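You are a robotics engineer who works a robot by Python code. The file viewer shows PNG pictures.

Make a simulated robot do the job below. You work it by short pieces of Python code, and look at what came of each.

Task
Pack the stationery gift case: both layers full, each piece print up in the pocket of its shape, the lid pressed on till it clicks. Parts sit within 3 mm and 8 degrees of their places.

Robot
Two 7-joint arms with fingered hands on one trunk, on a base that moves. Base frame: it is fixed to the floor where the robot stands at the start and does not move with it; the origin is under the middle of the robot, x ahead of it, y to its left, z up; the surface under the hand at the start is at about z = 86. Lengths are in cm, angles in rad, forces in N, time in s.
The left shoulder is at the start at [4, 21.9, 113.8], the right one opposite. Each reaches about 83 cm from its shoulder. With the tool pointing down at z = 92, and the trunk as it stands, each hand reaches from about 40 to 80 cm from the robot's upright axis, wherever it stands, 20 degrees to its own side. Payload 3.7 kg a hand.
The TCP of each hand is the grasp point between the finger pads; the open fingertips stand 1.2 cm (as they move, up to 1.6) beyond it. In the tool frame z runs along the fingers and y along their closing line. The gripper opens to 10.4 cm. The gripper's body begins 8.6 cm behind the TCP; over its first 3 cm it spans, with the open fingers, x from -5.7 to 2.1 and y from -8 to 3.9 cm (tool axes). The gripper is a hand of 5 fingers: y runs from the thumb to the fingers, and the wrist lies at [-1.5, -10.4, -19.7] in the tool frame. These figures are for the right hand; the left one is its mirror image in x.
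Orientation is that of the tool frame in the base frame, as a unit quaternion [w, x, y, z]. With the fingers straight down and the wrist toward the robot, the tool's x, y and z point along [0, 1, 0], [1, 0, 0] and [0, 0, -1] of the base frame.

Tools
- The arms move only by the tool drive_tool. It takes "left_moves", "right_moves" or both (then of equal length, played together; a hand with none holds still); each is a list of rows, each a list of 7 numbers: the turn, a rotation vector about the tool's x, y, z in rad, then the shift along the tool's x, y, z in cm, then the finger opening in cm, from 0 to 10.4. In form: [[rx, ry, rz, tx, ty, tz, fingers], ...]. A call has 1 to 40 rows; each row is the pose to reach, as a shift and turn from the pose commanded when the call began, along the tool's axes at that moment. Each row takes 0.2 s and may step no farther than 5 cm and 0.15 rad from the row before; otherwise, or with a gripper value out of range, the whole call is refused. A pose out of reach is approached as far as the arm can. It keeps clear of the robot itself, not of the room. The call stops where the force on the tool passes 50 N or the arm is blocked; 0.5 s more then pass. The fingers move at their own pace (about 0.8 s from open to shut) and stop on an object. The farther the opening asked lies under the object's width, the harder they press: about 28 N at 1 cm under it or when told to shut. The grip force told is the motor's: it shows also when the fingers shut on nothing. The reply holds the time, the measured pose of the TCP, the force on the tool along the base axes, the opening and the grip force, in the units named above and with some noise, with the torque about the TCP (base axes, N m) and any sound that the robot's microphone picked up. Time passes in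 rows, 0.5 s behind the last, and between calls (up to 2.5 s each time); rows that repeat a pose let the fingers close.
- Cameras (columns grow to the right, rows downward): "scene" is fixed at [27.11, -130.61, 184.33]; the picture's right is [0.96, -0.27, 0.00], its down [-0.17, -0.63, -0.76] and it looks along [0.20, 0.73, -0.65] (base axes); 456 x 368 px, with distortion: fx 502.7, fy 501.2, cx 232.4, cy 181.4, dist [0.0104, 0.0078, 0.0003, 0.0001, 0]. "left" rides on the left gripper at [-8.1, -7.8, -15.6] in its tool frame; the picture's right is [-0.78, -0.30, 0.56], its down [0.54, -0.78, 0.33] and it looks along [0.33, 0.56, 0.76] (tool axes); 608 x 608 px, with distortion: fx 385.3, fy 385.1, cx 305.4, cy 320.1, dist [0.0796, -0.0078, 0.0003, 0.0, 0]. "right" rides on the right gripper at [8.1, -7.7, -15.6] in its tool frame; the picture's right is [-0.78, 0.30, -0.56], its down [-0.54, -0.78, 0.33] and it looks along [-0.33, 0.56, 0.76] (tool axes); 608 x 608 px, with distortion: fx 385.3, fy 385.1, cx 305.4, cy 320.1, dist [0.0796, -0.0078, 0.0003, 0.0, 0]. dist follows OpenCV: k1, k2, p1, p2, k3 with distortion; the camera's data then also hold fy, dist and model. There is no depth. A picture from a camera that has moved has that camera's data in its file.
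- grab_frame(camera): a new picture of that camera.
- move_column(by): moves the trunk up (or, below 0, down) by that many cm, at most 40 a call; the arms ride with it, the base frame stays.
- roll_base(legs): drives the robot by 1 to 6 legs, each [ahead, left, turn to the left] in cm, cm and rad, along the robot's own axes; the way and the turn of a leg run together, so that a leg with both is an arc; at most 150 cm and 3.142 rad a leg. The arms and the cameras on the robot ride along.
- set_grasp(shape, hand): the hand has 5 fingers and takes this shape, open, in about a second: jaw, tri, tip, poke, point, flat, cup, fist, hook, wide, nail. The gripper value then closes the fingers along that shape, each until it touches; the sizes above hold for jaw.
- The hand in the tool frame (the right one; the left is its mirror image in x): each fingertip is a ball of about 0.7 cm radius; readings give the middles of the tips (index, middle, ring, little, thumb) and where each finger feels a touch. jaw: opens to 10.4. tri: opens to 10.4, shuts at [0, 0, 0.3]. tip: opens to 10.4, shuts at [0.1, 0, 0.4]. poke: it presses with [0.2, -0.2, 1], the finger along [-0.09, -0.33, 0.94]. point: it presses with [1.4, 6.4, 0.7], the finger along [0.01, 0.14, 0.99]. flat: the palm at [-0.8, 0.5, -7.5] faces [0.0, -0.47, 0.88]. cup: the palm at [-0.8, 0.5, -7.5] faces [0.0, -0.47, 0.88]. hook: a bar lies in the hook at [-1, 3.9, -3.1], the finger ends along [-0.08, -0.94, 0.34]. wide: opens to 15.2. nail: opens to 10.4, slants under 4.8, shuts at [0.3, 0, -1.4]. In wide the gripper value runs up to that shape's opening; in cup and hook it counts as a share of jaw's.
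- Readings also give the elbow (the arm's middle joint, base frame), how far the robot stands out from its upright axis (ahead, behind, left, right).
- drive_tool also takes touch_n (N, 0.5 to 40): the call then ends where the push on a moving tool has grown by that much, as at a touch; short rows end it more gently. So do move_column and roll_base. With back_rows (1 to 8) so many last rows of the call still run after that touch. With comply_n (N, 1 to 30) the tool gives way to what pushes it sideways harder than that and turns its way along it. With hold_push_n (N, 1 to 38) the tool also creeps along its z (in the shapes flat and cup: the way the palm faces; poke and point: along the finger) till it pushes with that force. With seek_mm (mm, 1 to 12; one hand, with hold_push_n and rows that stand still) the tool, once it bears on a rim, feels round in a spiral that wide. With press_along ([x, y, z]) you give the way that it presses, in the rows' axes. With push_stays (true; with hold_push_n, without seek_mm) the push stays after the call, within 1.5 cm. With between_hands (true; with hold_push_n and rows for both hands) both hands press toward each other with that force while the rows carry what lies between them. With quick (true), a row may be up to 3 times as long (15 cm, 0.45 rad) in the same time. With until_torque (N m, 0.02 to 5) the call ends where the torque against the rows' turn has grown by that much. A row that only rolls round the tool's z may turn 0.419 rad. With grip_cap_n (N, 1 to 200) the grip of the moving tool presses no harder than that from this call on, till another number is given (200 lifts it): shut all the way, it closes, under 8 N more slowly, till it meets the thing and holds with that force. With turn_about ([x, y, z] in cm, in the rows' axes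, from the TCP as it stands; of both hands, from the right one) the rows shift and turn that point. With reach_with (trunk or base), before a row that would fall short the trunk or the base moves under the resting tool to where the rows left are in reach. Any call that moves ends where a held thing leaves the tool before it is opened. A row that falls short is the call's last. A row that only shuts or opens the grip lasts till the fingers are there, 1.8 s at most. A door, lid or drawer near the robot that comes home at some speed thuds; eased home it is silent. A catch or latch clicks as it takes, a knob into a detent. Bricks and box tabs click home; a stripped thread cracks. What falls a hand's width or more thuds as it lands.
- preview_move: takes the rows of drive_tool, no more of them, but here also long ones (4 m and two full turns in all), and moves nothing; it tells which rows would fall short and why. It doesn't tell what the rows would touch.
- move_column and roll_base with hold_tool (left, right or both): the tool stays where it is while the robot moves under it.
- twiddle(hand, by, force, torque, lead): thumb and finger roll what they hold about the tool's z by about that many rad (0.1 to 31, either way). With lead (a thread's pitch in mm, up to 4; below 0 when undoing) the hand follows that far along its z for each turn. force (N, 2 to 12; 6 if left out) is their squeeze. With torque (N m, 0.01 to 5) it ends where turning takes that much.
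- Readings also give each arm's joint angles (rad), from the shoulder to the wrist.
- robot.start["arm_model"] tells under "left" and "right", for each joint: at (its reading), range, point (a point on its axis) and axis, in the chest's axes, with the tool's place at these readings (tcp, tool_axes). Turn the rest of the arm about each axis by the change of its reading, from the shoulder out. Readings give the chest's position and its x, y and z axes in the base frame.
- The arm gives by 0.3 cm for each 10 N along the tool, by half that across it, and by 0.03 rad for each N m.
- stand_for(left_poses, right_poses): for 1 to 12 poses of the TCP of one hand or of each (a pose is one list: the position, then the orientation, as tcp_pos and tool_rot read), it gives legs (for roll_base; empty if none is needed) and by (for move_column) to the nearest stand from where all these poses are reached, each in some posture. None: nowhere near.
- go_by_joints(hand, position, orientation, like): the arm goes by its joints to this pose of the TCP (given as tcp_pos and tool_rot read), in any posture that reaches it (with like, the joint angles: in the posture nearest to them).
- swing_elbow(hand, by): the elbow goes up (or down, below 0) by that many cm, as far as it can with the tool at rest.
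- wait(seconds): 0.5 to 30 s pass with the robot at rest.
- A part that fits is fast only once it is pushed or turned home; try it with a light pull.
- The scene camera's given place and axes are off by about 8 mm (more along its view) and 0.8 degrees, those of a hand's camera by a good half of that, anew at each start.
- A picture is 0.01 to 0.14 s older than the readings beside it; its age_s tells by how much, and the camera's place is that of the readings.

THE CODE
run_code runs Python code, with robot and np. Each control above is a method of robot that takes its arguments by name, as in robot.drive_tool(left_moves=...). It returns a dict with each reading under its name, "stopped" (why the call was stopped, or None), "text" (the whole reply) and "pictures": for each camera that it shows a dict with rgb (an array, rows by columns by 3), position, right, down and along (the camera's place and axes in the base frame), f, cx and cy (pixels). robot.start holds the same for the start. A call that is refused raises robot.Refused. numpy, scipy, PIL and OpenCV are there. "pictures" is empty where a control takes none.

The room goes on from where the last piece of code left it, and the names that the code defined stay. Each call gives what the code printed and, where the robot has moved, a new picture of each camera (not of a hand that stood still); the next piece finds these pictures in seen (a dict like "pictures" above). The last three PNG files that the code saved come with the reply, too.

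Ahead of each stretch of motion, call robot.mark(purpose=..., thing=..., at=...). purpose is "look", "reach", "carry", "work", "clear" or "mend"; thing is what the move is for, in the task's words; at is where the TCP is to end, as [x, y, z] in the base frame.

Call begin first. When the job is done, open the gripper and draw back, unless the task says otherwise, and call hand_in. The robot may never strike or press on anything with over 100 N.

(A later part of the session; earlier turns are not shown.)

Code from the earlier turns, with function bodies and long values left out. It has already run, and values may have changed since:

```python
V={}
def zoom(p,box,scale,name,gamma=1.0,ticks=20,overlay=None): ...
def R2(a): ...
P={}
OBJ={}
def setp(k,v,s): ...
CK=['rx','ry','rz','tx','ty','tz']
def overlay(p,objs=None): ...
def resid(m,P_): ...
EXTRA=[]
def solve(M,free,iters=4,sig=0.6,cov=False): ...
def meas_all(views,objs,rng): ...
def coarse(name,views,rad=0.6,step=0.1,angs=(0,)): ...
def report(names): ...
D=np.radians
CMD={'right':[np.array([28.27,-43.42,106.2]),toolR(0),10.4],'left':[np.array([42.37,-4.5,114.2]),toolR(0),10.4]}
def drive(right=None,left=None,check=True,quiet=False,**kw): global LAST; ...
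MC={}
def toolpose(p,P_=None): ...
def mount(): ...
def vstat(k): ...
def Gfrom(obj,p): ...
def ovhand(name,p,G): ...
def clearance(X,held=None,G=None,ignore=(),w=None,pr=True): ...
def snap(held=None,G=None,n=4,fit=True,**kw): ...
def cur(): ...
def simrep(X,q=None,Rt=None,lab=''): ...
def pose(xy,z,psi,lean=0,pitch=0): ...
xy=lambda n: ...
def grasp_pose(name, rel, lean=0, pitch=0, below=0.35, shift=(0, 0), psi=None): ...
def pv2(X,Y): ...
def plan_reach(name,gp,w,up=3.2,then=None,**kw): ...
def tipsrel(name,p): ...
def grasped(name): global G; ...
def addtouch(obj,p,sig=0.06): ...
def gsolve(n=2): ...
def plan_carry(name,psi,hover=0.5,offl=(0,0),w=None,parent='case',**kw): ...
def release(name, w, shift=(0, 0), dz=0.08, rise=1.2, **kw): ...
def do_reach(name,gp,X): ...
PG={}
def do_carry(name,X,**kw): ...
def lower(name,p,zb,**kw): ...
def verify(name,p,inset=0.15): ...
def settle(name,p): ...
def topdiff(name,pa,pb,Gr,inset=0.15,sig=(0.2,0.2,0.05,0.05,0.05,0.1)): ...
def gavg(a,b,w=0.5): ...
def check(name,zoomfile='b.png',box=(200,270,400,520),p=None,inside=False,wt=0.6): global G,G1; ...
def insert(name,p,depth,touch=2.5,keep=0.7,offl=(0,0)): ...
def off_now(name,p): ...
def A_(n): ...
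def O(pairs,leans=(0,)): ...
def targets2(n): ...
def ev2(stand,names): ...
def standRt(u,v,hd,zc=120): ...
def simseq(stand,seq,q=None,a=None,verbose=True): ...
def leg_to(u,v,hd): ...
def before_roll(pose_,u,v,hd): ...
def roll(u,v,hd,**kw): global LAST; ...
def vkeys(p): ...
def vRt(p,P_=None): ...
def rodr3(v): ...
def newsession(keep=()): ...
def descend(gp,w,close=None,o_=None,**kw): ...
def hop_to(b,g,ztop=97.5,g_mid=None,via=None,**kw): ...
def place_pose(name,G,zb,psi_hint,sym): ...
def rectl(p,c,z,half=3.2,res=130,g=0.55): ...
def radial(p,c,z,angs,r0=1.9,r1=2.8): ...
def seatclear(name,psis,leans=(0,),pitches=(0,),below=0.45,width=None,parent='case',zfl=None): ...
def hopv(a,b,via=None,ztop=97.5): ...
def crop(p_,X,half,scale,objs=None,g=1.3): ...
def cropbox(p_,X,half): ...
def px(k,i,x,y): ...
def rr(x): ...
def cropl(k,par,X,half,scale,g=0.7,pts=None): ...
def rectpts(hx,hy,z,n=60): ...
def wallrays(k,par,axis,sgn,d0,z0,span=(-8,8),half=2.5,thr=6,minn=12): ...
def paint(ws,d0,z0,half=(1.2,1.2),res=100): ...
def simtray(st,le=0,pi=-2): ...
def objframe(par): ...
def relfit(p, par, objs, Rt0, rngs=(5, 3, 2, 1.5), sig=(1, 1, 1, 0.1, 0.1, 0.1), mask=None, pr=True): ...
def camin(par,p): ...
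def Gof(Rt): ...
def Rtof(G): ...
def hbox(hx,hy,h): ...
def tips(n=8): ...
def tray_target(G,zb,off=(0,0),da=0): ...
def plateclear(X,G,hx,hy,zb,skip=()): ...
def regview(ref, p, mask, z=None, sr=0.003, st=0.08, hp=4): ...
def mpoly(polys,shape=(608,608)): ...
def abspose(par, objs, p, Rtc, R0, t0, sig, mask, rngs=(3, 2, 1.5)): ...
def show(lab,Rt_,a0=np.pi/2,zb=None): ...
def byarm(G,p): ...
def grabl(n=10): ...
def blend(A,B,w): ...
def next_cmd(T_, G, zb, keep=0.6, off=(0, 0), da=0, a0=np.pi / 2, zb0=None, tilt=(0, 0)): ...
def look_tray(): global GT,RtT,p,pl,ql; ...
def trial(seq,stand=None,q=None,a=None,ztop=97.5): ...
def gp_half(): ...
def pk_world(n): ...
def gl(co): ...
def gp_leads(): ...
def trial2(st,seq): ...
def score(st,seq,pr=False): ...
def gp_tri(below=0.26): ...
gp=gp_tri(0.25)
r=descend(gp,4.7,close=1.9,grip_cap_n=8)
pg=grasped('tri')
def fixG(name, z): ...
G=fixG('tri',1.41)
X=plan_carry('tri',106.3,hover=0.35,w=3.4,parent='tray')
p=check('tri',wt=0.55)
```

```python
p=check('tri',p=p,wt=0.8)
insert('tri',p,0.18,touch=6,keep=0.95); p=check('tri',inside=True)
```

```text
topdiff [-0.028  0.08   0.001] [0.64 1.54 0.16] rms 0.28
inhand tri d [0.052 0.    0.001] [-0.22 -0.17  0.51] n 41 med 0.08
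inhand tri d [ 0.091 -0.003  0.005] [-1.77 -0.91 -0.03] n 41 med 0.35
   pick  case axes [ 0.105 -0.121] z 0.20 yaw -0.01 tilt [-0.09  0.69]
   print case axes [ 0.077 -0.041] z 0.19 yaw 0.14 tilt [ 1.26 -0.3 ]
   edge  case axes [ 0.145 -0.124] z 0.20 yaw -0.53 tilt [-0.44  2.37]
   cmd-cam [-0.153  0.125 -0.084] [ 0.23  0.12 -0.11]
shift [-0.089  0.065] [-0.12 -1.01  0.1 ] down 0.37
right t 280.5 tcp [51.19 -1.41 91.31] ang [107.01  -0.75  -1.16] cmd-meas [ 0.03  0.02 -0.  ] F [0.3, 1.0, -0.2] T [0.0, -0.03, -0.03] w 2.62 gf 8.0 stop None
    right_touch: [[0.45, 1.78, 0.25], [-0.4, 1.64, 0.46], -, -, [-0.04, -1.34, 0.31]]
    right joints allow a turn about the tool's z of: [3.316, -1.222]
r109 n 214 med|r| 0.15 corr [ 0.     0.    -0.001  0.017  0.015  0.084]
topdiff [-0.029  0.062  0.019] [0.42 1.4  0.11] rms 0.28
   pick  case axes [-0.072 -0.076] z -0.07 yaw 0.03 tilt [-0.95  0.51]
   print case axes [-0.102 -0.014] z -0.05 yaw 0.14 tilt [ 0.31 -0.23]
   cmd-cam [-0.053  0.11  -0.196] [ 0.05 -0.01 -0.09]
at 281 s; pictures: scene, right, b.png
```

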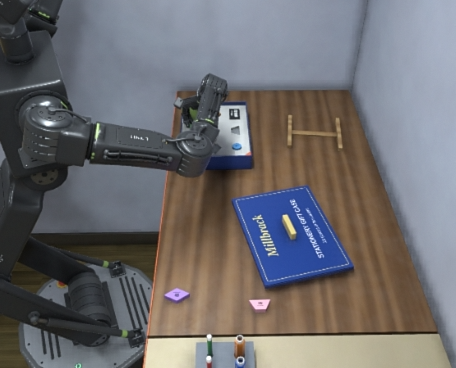

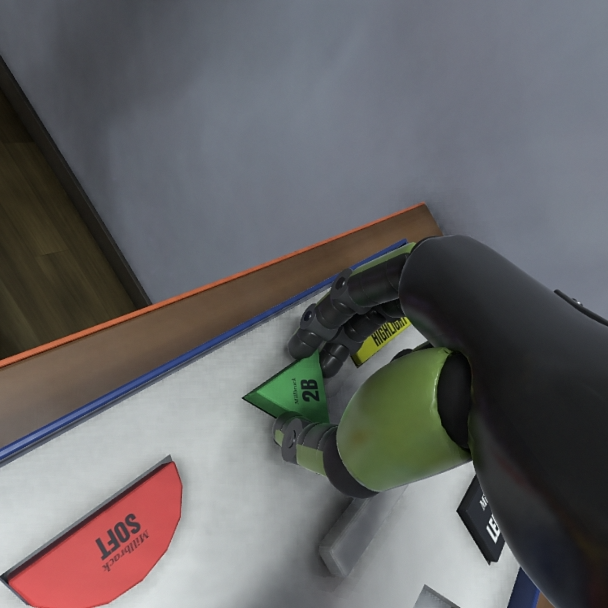

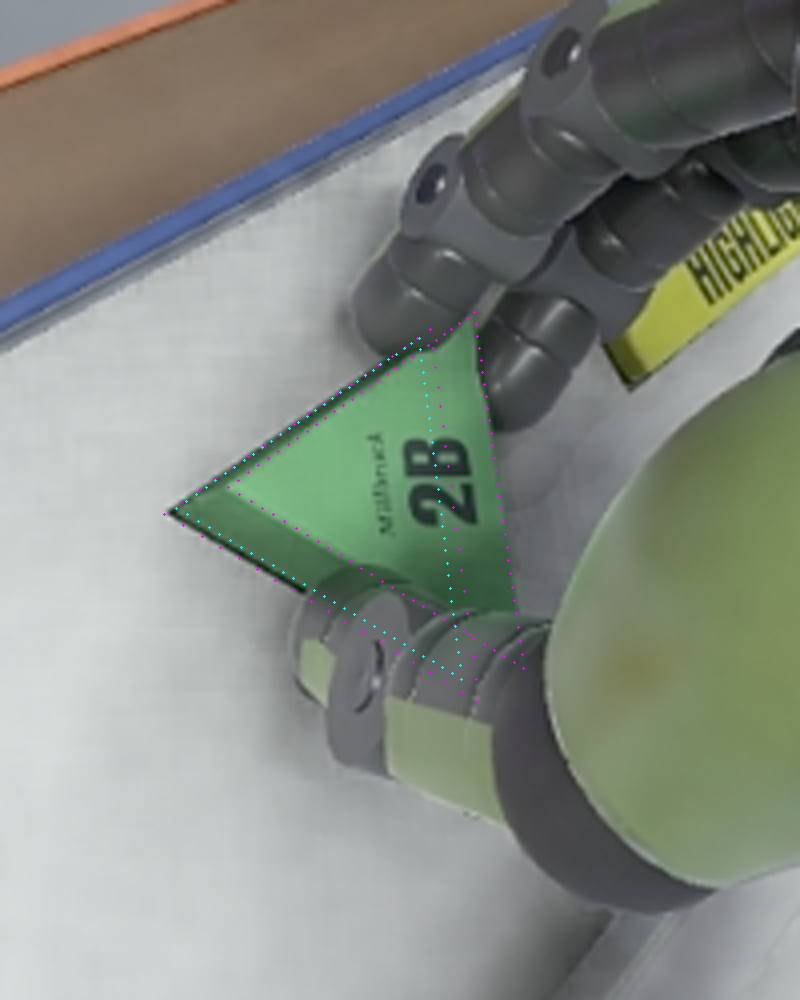

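```python
a=cur(); b=a.copy(); b[:2]+=R2(P['case.a'])@np.array([0.05,0.01]); b[2]-=0.02
drive(np.array([b,b-[0,0,0.07,0,0,0,0],b-[0,0,0.14,0,0,0,0]]),check=False); p=check('tri',inside=True)
```

```text
right t 281.5 tcp [51.16 -1.45 91.3 ] ang [107.01  -0.75  -1.16] cmd-meas [ 0.11  0.06 -0.15] F [-0.8, 0.2, 1.1] T [-0.04, 0.02, -0.01] w 2.67 gf 8.0 stop None
    right_touch: [[0.44, 1.8, 0.31], [-0.4, 1.83, 0.43], -, -, [0.13, -1.61, 0.45]]
    right joints allow a turn about the tool's z of: [3.316, -1.222]
r110 n 211 med|r| 0.14 corr [-0.001  0.001 -0.001 -0.006 -0.012 -0.096]
topdiff [-0.031  0.079  0.014] [0.37 1.36 0.42] rms 0.24
   pick  case axes [-0.071 -0.037] z -0.30 yaw 0.04 tilt [-1.06  0.51]
   print case axes [-0.102  0.043] z -0.28 yaw 0.45 tilt [ 0.17 -0.17]
   cmd-cam [-0.016  0.061 -0.126] [ 0.05  0.09 -0.12]
at 281 s; pictures: scene, b.png
```

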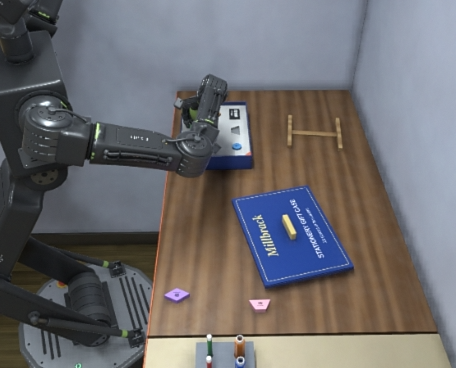

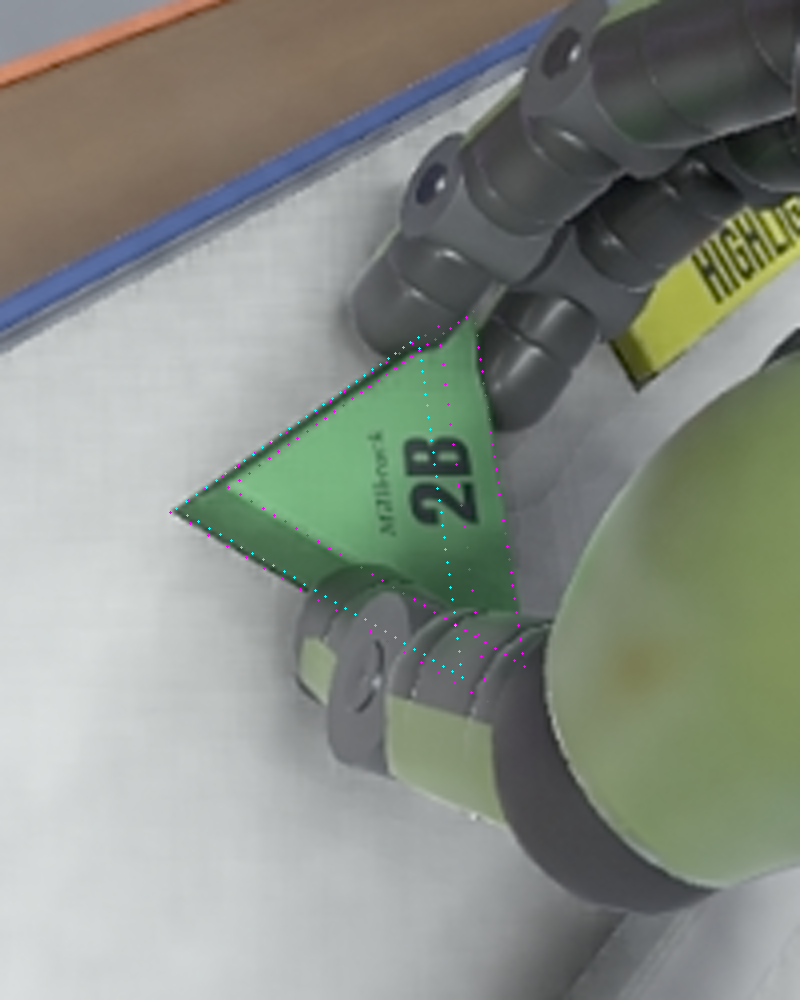

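```python
release('tri',3.9,rise=2.0,dz=0.06,shift=(0.04,0),parent='tray',z0k='tfloor'); p=snap(); settle('tri',p)
def gp_rh(below=0.24):
    al=np.degrees(np.arctan2(P['rhomb.d0'],P['rhomb.d1'])); t=np.array([np.sin(D(al)),np.cos(D(al))])
    return grasp_pose('rhomb',180-al,0,-2,below=below,shift=-0.42*t)
gp=gp_rh(); print(gp[:3],np.degrees(gp[3:]))
X=plan_reach('rhomb',gp,4.4,via=[50,-34]); q=simrep(np.r_[[cur()],X])
for via in (None,[50,-40],[56,-42]):
    Y=hopv(gp,pose(xy('p_rhomb'),91.7,17.2,0,-2),via); simrep(Y,q,lab=str(via)); print(len(X),len(Y),pv2(X,Y))
```

```text
right t 283.3 tcp [51.34 -1.67 93.2 ] ang [107.01  -0.75  -1.16] cmd-meas [-0.03  0.27  0.01] F [-0.3, -0.1, 0.2] T [-0.02, 0.0, 0.0] w 3.92 gf 0.1 stop None
    right joints allow a turn about the tool's z of: [3.491, -1.396]
r111 n 248 med|r| 0.14 corr [ 0.    -0.001 -0.001 -0.043  0.06   0.035]
verify tri xyz [-0.06 -0.09 -0.01] tilt,yaw [-0.6  2.2  1.2] rms 0.27
tri@       x -0.08 y 6.57 a -89.2 h 1.25 dims [4.42 3.83]
p_tri      x -0.00 y 6.59 a -90.0 h 3.95 dims [4.83 4.19]
[ 33.884 -60.182  87.601] [109.748   0.     -2.   ]
clear [('rhomb', (0.65, 21.0, [-0.8, 2.9, 0.4])), ('case', (1.59, 0.0, [0.9, 2.6, 0.4])), ('tri@', (1.66, 0.0, [0.9, 2.6, 0.4])), ('tray', (1.99, 0.0, [0.0, -2.6, 0.3]))]
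reach end q [ 0.92  1.78 -1.41  1.66  2.3  -1.41 -2.15] elbow [ 13. -67. 124.] lowest [ 44. -38. 112.] margin 0.52 j6 row 16 q2max 1.80 err 0.00
preview every row is in reach
 end q [ 0.92  1.78 -1.41  1.66  2.3  -1.41 -2.15] elbow [ 13. -67. 124.] lowest [ 44. -38. 112.] margin 0.52 j6 row 16 q2max 1.80 err 0.00
None end q [ 1.06  0.45 -1.28  1.9   0.53 -1.46  1.13] elbow [ 40. -45. 107.] lowest [ 40. -45. 107.] margin 0.23 j4 row 10 q2max 1.81 err 0.00
20 19 every row is in reach
[50, -40] end q [ 1.1   0.46 -1.33  1.9   0.55 -1.44  1.16] elbow [ 41. -45. 108.] lowest [ 41. -45. 108.] margin 0.36 j4 row 12 q2max 1.80 err 0.00
20 20 every row is in reach
[56, -42] end q [ 1.14  0.46 -1.38  1.9   0.57 -1.42  1.2 ] elbow [ 41. -45. 109.] lowest [ 41. -45. 109.] margin 0.46 j4 row 13 q2max 1.79 err 0.00
20 20 every row is in reach
at 283 s; pictures: scene, right, b.png
```

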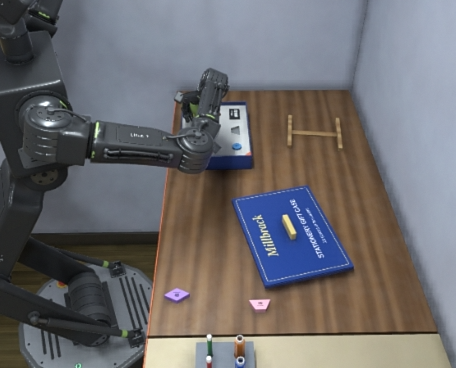

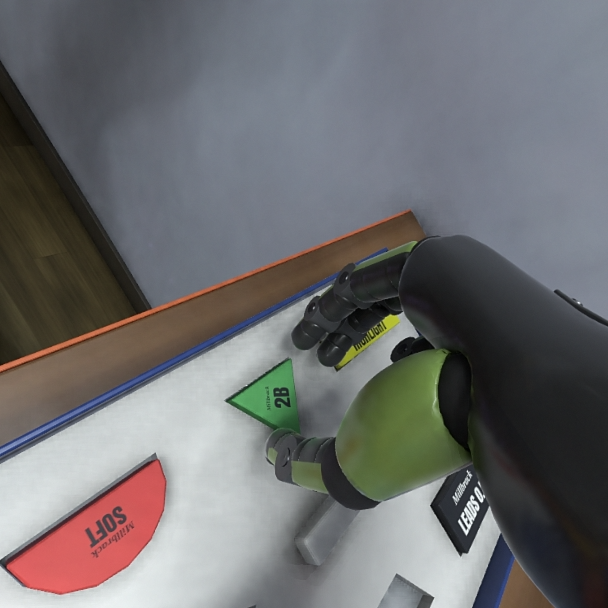

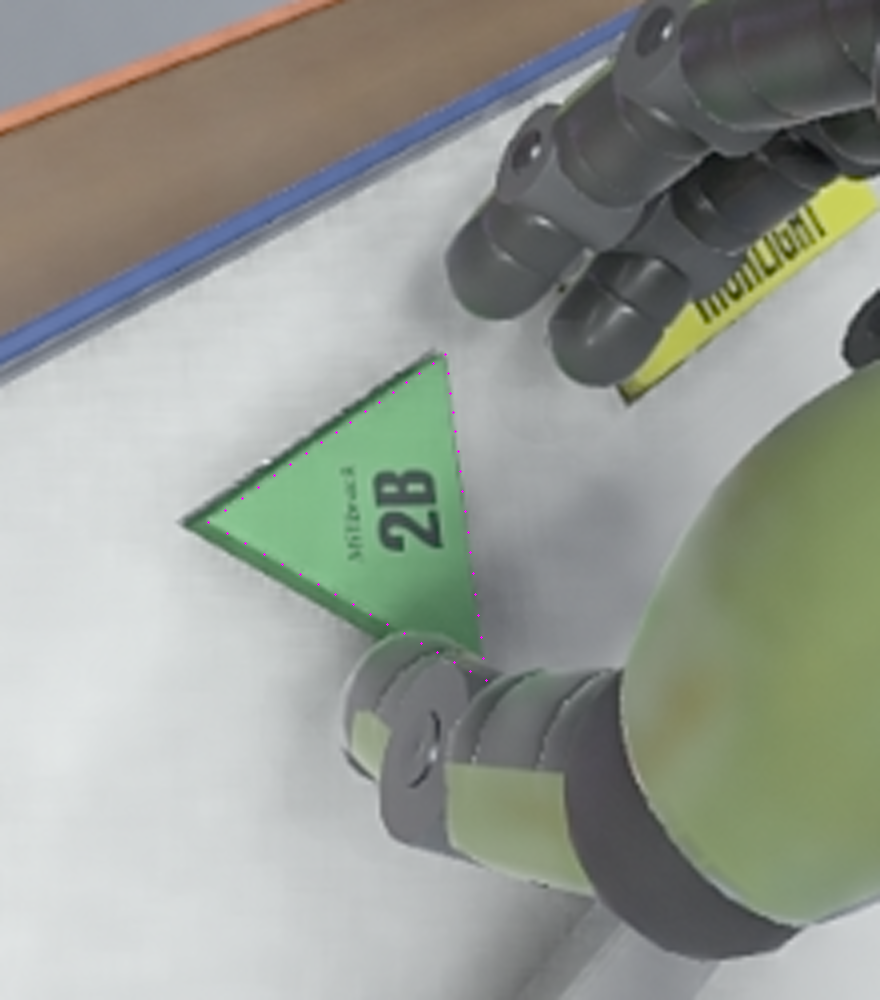

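```python
X=plan_reach('rhomb',gp,4.4)
Y=hopv(gp,pose(xy('p_rhomb'),91.7,17.2,0,-2),[52,-41]); print(pv2(X,Y))
p=do_reach('rhomb',gp,X); print(CMD['right'][0]-toolpose(p)[0])
```

```text
clear [('rhomb', (0.65, 20.0, [-0.8, 2.9, 0.4])), ('case', (1.59, 0.0, [0.9, 2.6, 0.4])), ('tri@', (1.66, 0.0, [0.9, 2.6, 0.4])), ('tray', (1.99, 0.0, [0.0, -2.6, 0.3]))]
reach end q [ 0.94  1.78 -1.42  1.66  2.3  -1.41 -2.15] elbow [ 13. -68. 123.] lowest [ 44. -39. 112.] margin 0.44 j4 row 10 q2max 1.80 err 0.00
preview every row is in reach
every row is in reach
right t 288.1 tcp [ 33.99 -60.24  91.  ] ang [109.58  -0.11  -1.96] cmd-meas [-0.11  0.06 -0.2 ] F [0.0, -0.6, 0.7] T [-0.05, 0.04, 0.01] w 4.23 gf 0.0 stop None
    right joints allow a turn about the tool's z of: [2.618, -1.571]
[0.878, 1.791, -1.353, 1.679, 2.313, -1.41, -2.135] [12.63, -67.62, 123.56]
r112 n 102 med|r| 0.29 corr [-0.001  0.001  0.001 -0.062  0.021 -0.039]
rhomb      x 34.28 y -59.98 a -11.2 h 1.28 dims [5.91 3.54]
[-0.012 -0.14  -0.204]
at 288 s; pictures: scene, right, a.png
```

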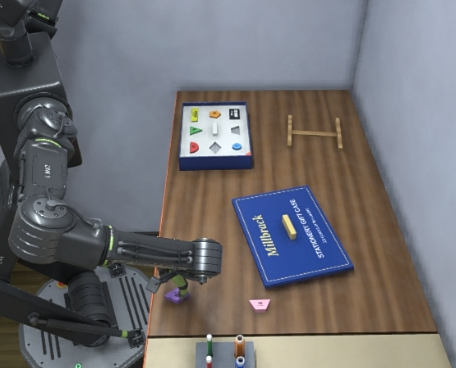

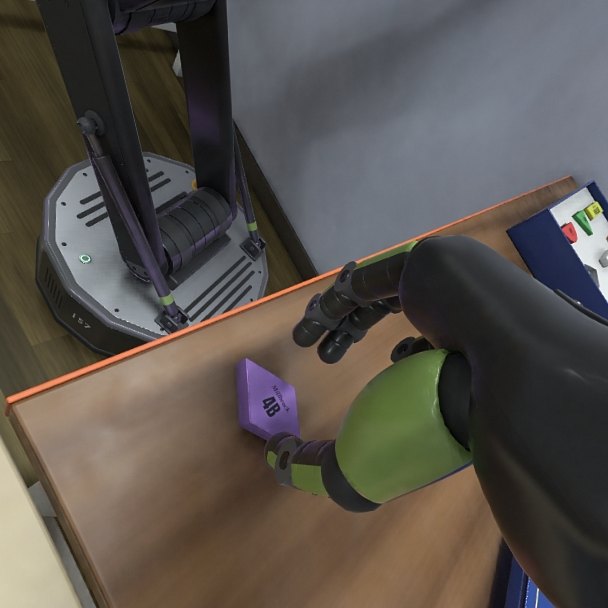

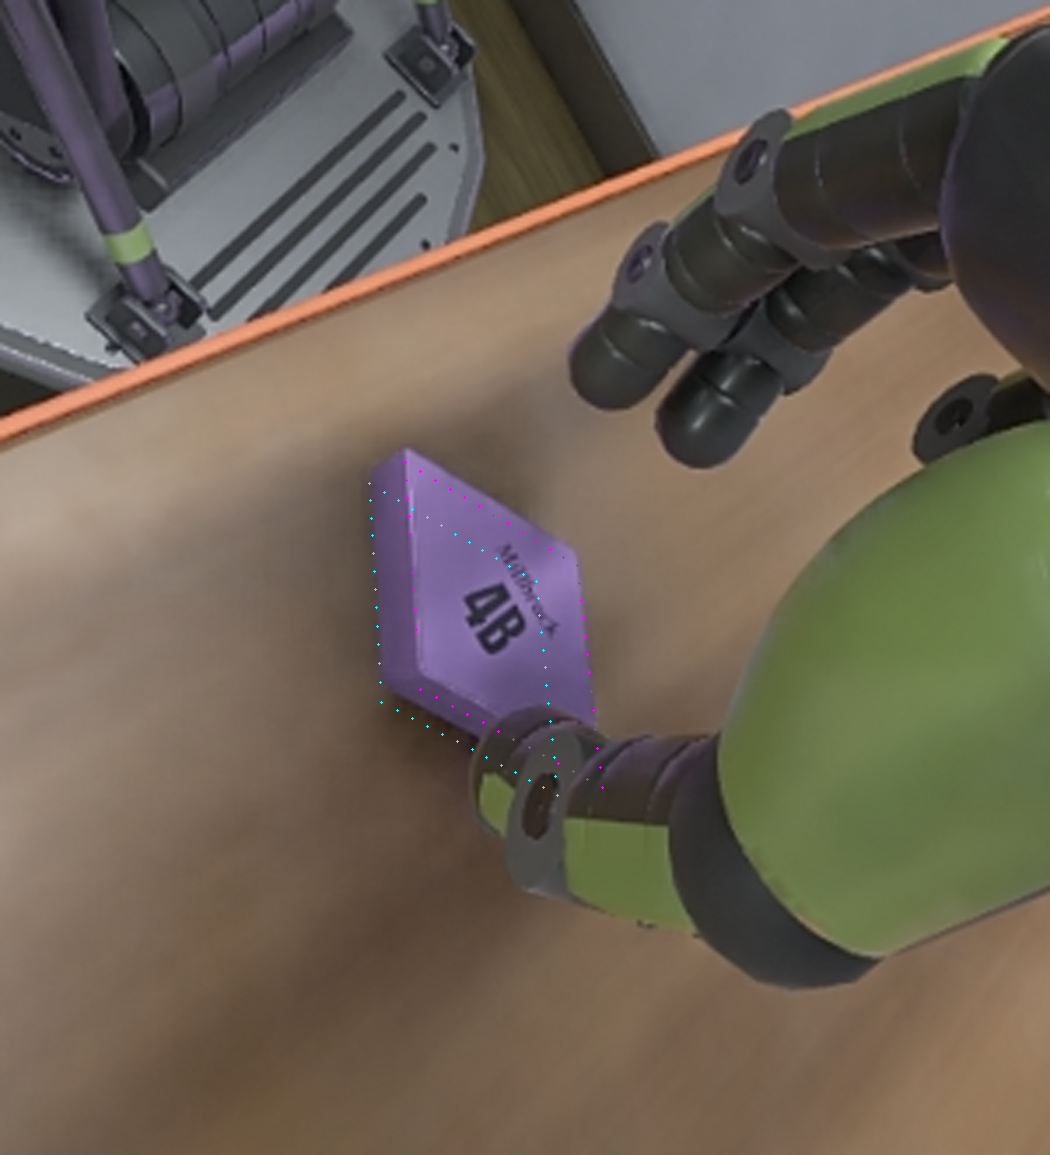

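```python
print([(k,len(m['w'])) for k in MC for m in MC[k] if m['o']['name']=='rhomb'])
k=p['name']; coarse('rhomb',[k],0.5,0.05,(-0.03,0,0.03)); report(['rhomb'])
for rng in (2,1.5):
    MC[k]=meas_all([k],[n for n in V[k]['objs'] if not OBJ[n].get('skip')],rng)
    solve(MC[k],['rhomb.x','rhomb.y','rhomb.a'],2)
report(['rhomb']); MC[k]=meas_all([k],[n for n in V[k]['objs'] if not OBJ[n].get('skip')],1.5); gsolve(3); report(['rhomb']); vstat(k)
print([(k_,round(float(np.median(np.abs(resid(m,P)))),2)) for k_ in MC for m in MC[k_] if m['o']['name']=='rhomb'])
zoom(p,(200,330,330,470),7,'a.png',0.8,0,overlay(p,['rhomb'])); print(CMD['right'][0]-toolpose(p)[0])
```

```text
[('scene0', 18), ('r1', 130), ('r2', 111), ('r3', 101), ('r4', 103), ('r9', 6), ('r21', 94), ('r22', 130), ('r26', 175), ('r27', 192), ('r112', 62)]
rhomb      x 34.13 y -59.83 a -11.2 h 1.28 dims [5.91 3.54]
rhomb      x 34.10 y -59.82 a -11.5 h 1.28 dims [5.91 3.54]
rhomb      x 34.23 y -59.93 a -11.2 h 1.28 dims [5.91 3.54]
r112 n 142 med|r| 0.26 corr [-0.001  0.001 -0.001 -0.052  0.165 -0.079]
[('scene0', 0.11), ('r1', 0.12), ('r2', 0.12), ('r3', 0.11), ('r4', 0.71), ('r9', 0.81), ('r21', 0.14), ('r22', 0.2), ('r26', 0.12), ('r27', 0.11), ('r112', 0.26)]
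[-0.136 -0.042 -0.193]
at 288 s; pictures: a.png
```

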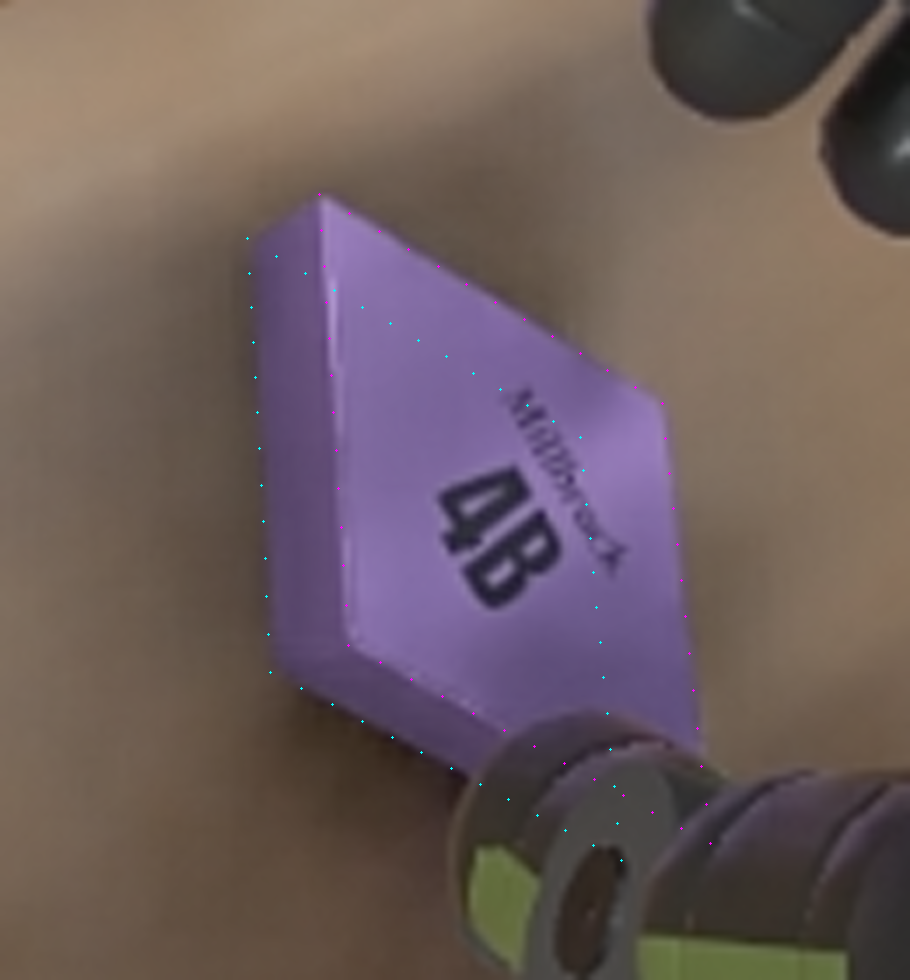

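```python
gp=gp_rh(0.14); gp[:3]+=[-0.11,-0.02,-0.15]
r=descend(gp,4.2,close=1.9,grip_cap_n=10); pg=grasped('rhomb'); print('touch res',addtouch('rhomb_g',pg).round(2)); gsolve(1)
G=Gfrom('rhomb_g',pg); PG['rhomb']=pg; print(r['right_fingertips'],G[1])
zoom(pg,(200,270,400,520),4,'a.png',0.8,0,ovhand('rhomb',pg,G))
X=plan_carry('rhomb',17.2,hover=0.35,w=3.4,parent='tray',via=[52,-41])
```

```text
right t 290.5 tcp [ 33.88 -59.98  87.47] ang [109.81  -0.13  -2.07] cmd-meas [-0.14 -0.16  0.1 ] F [-0.2, -1.2, -1.0] T [0.03, -0.01, 0.02] w 2.9 gf 9.6 stop None
    right_mean force: [-0.12, -0.23, 0.29]
    right_touch: [[0.74, 1.55, 0.29], [-0.8, 1.51, 0.3], -, -, [-0.02, -1.64, 0.25]]
    right joints allow a turn about the tool's z of: [2.269, -1.571]
r113 n 75 med|r| 0.53 corr [-0.    -0.     0.001 -0.006  0.02   0.017]
rhomb      x 34.22 y -59.93 a -11.2 h 1.28 dims [5.91 3.54]
rhomb_g    x 34.09 y -59.85 a -10.4 h 1.28 dims [5.91 3.54]
G [-0.329 -0.018  1.341] tips [[-2.0, 1.11, -0.24], [-0.66, 2.01, -0.2], [0.76, -2.01, -0.3]]
touch res [ 0.03 -0.04  0.14]
[[0.85, 1.98, 0.38], [-0.77, 2.09, 0.34], [-2.45, -0.7, -5.85], [-3.64, -0.77, -6.49], [0.02, -2.1, 0.29]] [-0.331 -0.054  1.319]
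target [ 55.596 -11.408  91.845] [16.509 -0.018 -2.085] 19
clear []
seated: clear [('half@', (1.85, 1.0, [0.0, -3.0, -1.0])), ('blue@', (1.95, 0.0, [-0.8, 3.2, -0.6]))]
carry end q [ 1.09  0.43 -1.31  1.89  0.54 -1.47  1.16] elbow [ 41. -45. 107.] lowest [ 41. -45. 107.] margin 0.39 j4 row 12 q2max 1.81 err 0.00
preview every row is in reach
at 290 s; pictures: scene, right, a.png
```

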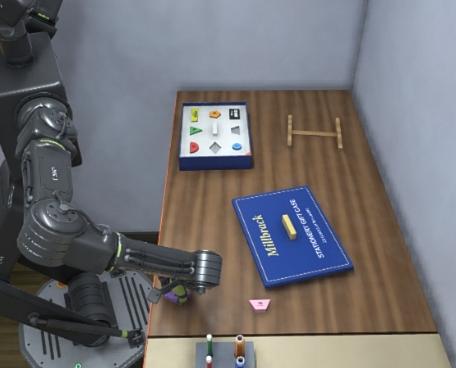

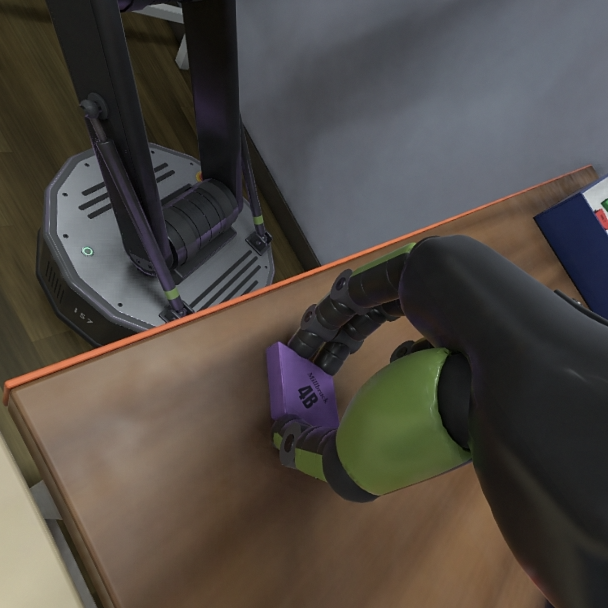

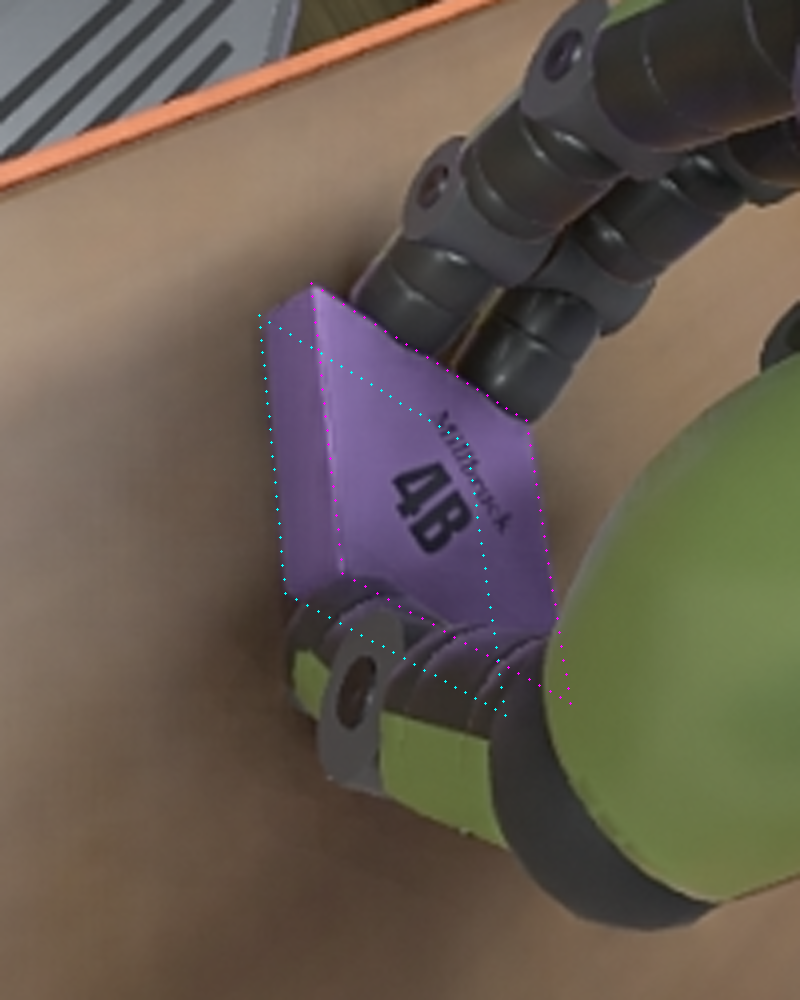

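```python
p=do_carry('rhomb',X,wt=0.6)
```

```text
right t 295.5 tcp [ 55.66 -11.53  91.88] ang [16.58 -0.03 -1.88] cmd-meas [-0.06  0.12 -0.04] F [-0.1, -0.4, -0.6] T [0.0, -0.02, -0.02] w 2.64 gf 10.3 stop None
    right_touch: [[0.95, 1.46, 0.38], [-0.88, 1.45, 0.27], -, -, [-0.04, -1.58, 0.32]]
    right joints allow a turn about the tool's z of: [2.094, -3.665]
[1.121, 0.44, -1.354, 1.892, 0.557, -1.45, 1.194] [40.59, -45.18, 108.01]
r114 n 526 med|r| 0.15 corr [-0.     0.001 -0.001  0.073 -0.09   0.057]
topdiff [ 0.037 -0.049 -0.061] [-0.8   0.76  1.55] rms 0.31
inhand rhomb d [ 0.015  0.043 -0.004] [ 1.58 -1.   -0.83] n 70 med 0.23
inhand rhomb d [ 0.083 -0.058 -0.008] [ 0.51 -0.09  0.77] n 70 med 0.22
   pick  case axes [0.124 0.006] z 0.49 yaw -0.09 tilt [0.18 0.11]
   print case axes [ 0.075 -0.031] z 0.43 yaw 1.45 tilt [ 0.79 -0.81]
   edge  case axes [ 0.023 -0.063] z 0.49 yaw 1.49 tilt [ 1.02 -1.01]
   cmd-cam [-0.108  0.025 -0.143] [-0.02  0.06 -0.21]
p_rhomb    x -8.93 y -0.01 a -0.0 h 3.94 dims [6.37 3.82]
at 295 s; pictures: scene, right, b.png
```

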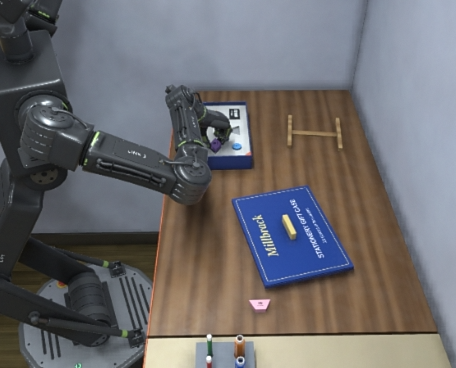

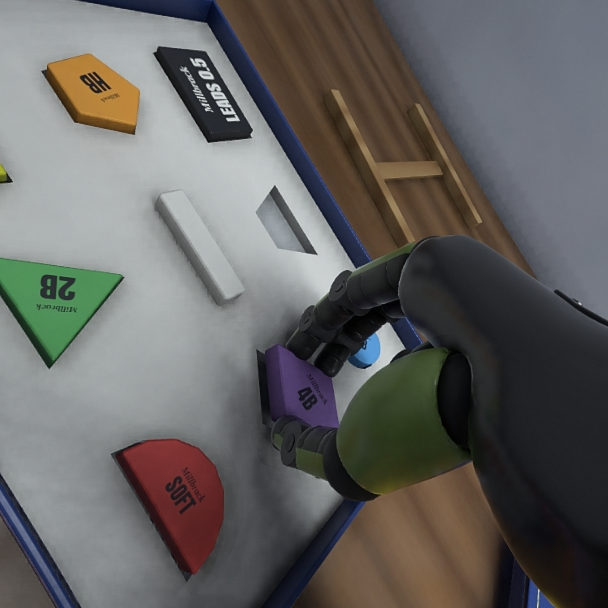

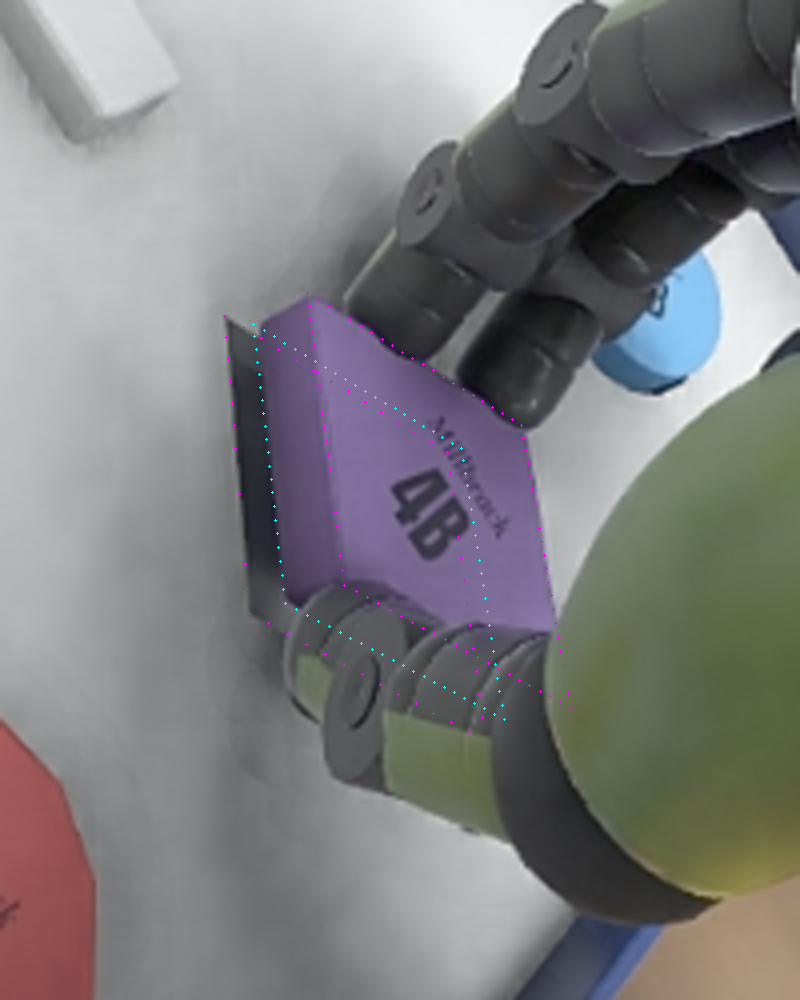

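```python
lower('rhomb',p,0.14,keep=0.7); p=check('rhomb',wt=0.6)
```

```text
to [ 55.574 -11.339  91.57 ] [15.05  -1.174 -2.469]
right t 296.4 tcp [ 55.61 -11.33  91.59] ang [15.5  -1.2  -2.21] cmd-meas [-0.04 -0.01 -0.02] F [-0.2, 0.7, 0.3] T [0.02, 0.04, 0.0] w 2.64 gf 9.8 stop None
    right_touch: [[0.83, 1.42, 0.42], [-0.84, 1.5, 0.29], -, -, [0.02, -1.56, 0.29]]
    right joints allow a turn about the tool's z of: [1.92, -3.665]
r115 n 487 med|r| 0.11 corr [ 0.001 -0.001  0.     0.079  0.005 -0.102]
topdiff [ 0.035 -0.048 -0.068] [-0.99  0.8   1.43] rms 0.34
inhand rhomb d [ 0.014  0.044 -0.003] [ 1.58 -1.02 -0.8 ] n 70 med 0.23
inhand rhomb d [ 0.075 -0.057 -0.005] [ 0.4  -0.02  0.74] n 69 med 0.20
   pick  case axes [0.055 0.071] z 0.26 yaw -1.21 tilt [-0.57  1.03]
   print case axes [0.007 0.036] z 0.19 yaw 0.23 tilt [0.19 0.02]
   edge  case axes [-0.048  0.01 ] z 0.25 yaw 0.35 tilt [ 0.34 -0.22]
   cmd-cam [-0.065 -0.011 -0.174] [-0.39 -0.01 -0.11]
at 296 s; pictures: scene, b.png
```

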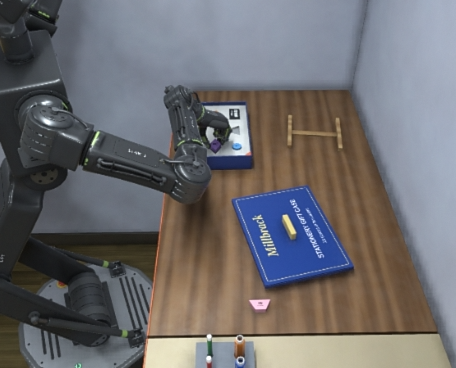

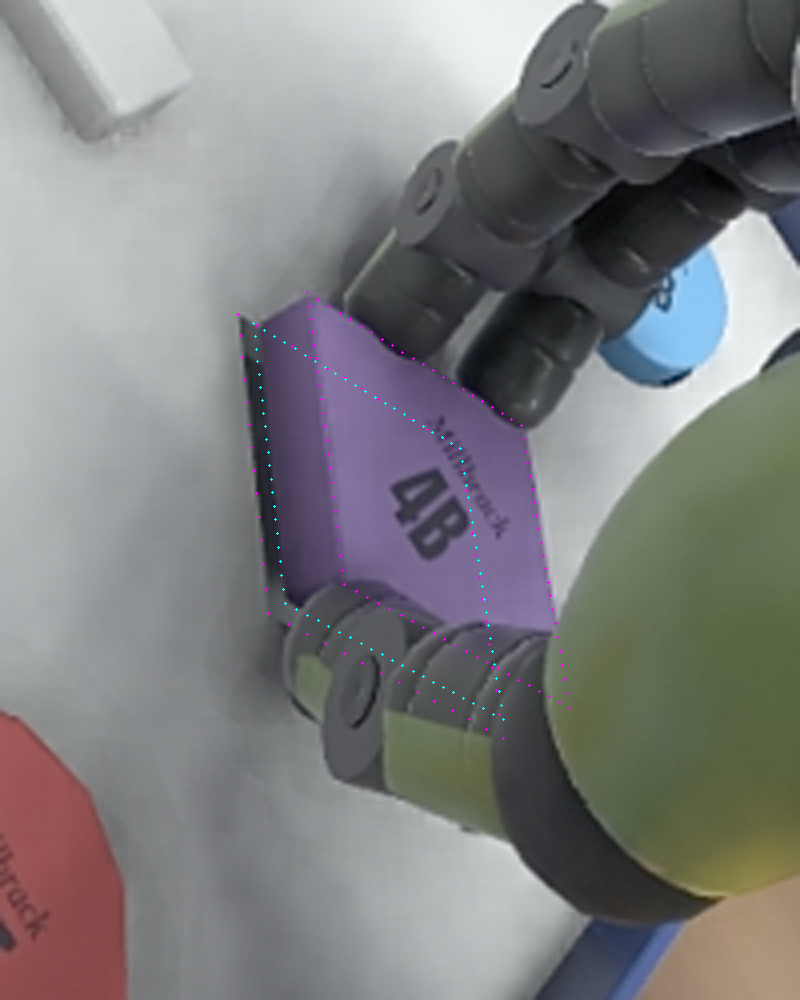

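```python
insert('rhomb',p,0.22,touch=7,keep=0.95); p=check('rhomb',inside=True)
```

```text
shift [ 0.007 -0.026] [-0.08 -0.13 -0.16] down 0.43
right t 297.5 tcp [ 55.62 -11.43  91.32] ang [15.34 -1.15 -2.46] cmd-meas [-0.04  0.06 -0.18] F [-0.5, -0.7, 2.1] T [0.02, 0.03, 0.04] w 2.75 gf 9.8 stop None
    right_touch: [[0.89, 1.55, 0.44], [-0.94, 1.52, 0.28], -, -, [0.05, -1.72, 0.37]]
    right joints allow a turn about the tool's z of: [1.92, -3.665]
r116 n 468 med|r| 0.11 corr [ 0.     0.001 -0.     0.17  -0.    -0.021]
topdiff [-0.009 -0.051 -0.073] [-1.27  0.87 -0.09] rms 0.30
   pick  case axes [ 0.052 -0.004] z -0.13 yaw -1.29 tilt [-0.6  1.1]
   print case axes [0.002 0.005] z -0.20 yaw -1.38 tilt [ 0.4  -0.07]
   cmd-cam [-0.027  0.021 -0.207] [-0.41 -0.08 -0.27]
at 297 s; pictures: scene, right, b.png
```

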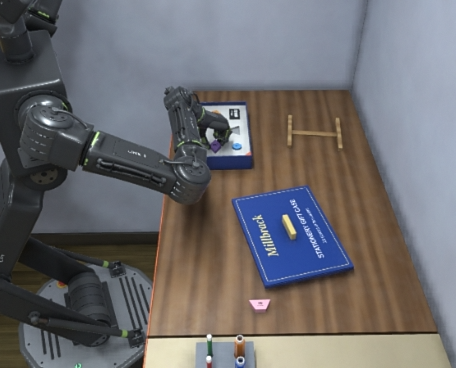

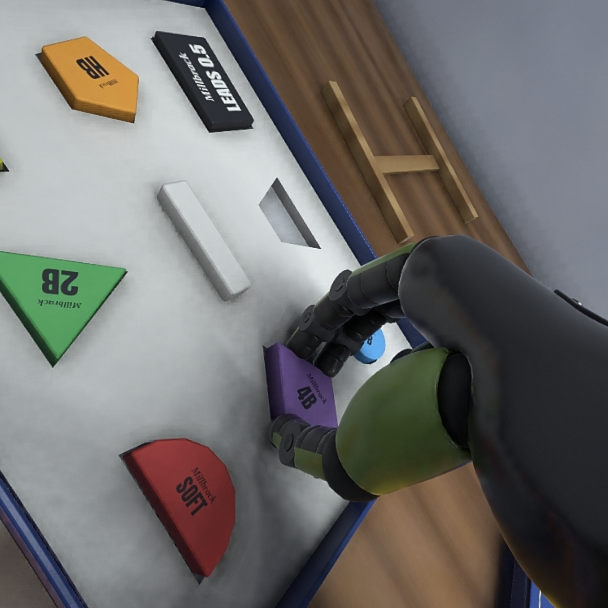

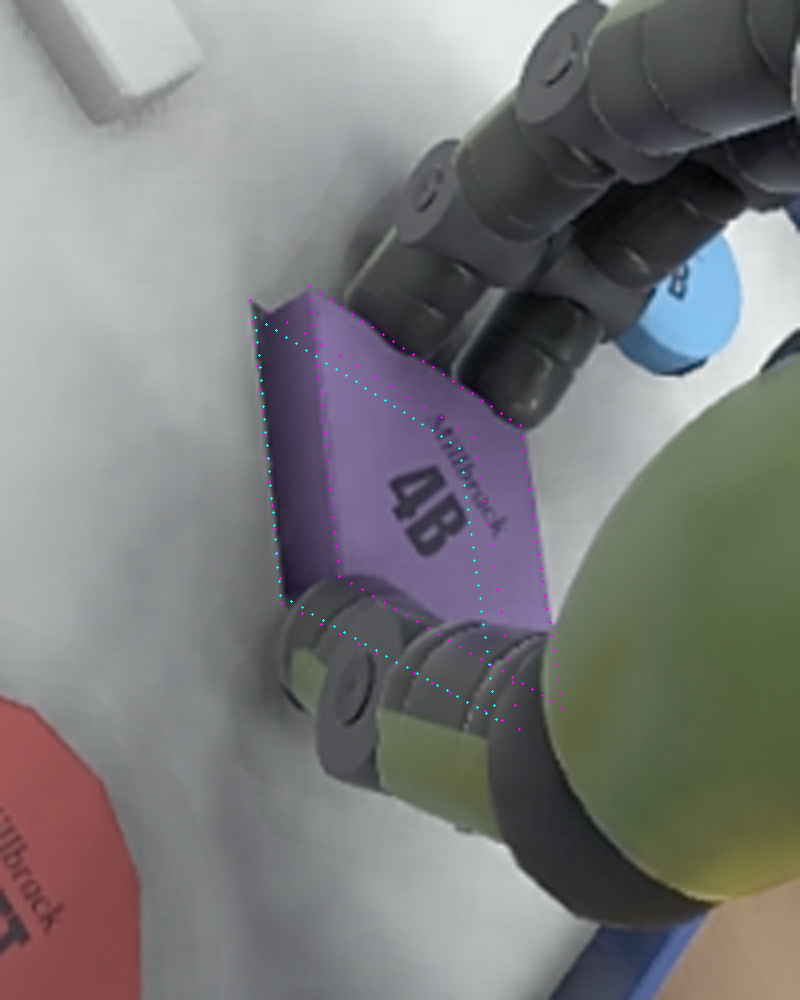

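```python
release('rhomb',3.7,rise=2.0,dz=0.08,parent='tray',z0k='tfloor'); p=snap(); settle('rhomb',p)
def gp_trap(below=0.24):
    g=grasp_pose('trap',180,0,-2,below=below); return g
gp=gp_trap(); print(gp[:3],np.degrees(gp[3:]))
X=plan_reach('trap',gp,3.9,then=pose(xy('p_trap'),91.7,-13.8,0,-2))
```

```text
right t 299.4 tcp [ 55.62 -11.37  93.31] ang [15.01 -1.32 -2.61] cmd-meas [-0.04  0.   -0.09] F [0.4, 0.5, 0.3] T [0.0, 0.01, 0.02] w 3.63 gf 0.1 stop None
    right joints allow a turn about the tool's z of: [1.92, -3.665]
r117 n 417 med|r| 0.08 corr [-0.    -0.    -0.002  0.013  0.064  0.1  ]
verify rhomb xyz [-0.09 -0.03 -0.04] tilt,yaw [-2.1  1.6  1.5] rms 0.34
rhomb@     x -8.87 y -0.02 a 181.2 h 1.28 dims [5.91 3.54]
p_rhomb    x -8.93 y -0.01 a -0.0 h 3.94 dims [6.37 3.82]
[ 51.858 -67.796  87.614] [76.557  0.    -2.   ]
clear [('lid', (0.05, 19.0, [-0.8, 3.7, -0.9])), ('trap', (0.65, 19.0, [-0.8, 2.6, 0.4])), ('rhomb@', (1.62, 0.0, [0.0, -2.6, 0.3])), ('tray', (1.95, 0.0, [0.0, -2.6, 0.3]))]
reach end q [ 1.05  1.29 -1.21  0.76  2.25 -1.55 -1.86] elbow [ 26. -65. 116.] lowest [ 42. -45. 109.] margin 0.37 j4 row 5 q2max 1.53 err 0.00
carry end q [ 1.25  0.01 -1.41  1.23  0.54 -1.57  1.52] elbow [ 43. -31. 111.] lowest [ 43. -31. 111.] margin 0.40 j6 row 18 q2max 1.49 err 0.00
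preview every row is in reach
at 299 s; pictures: scene, right, b.png
```

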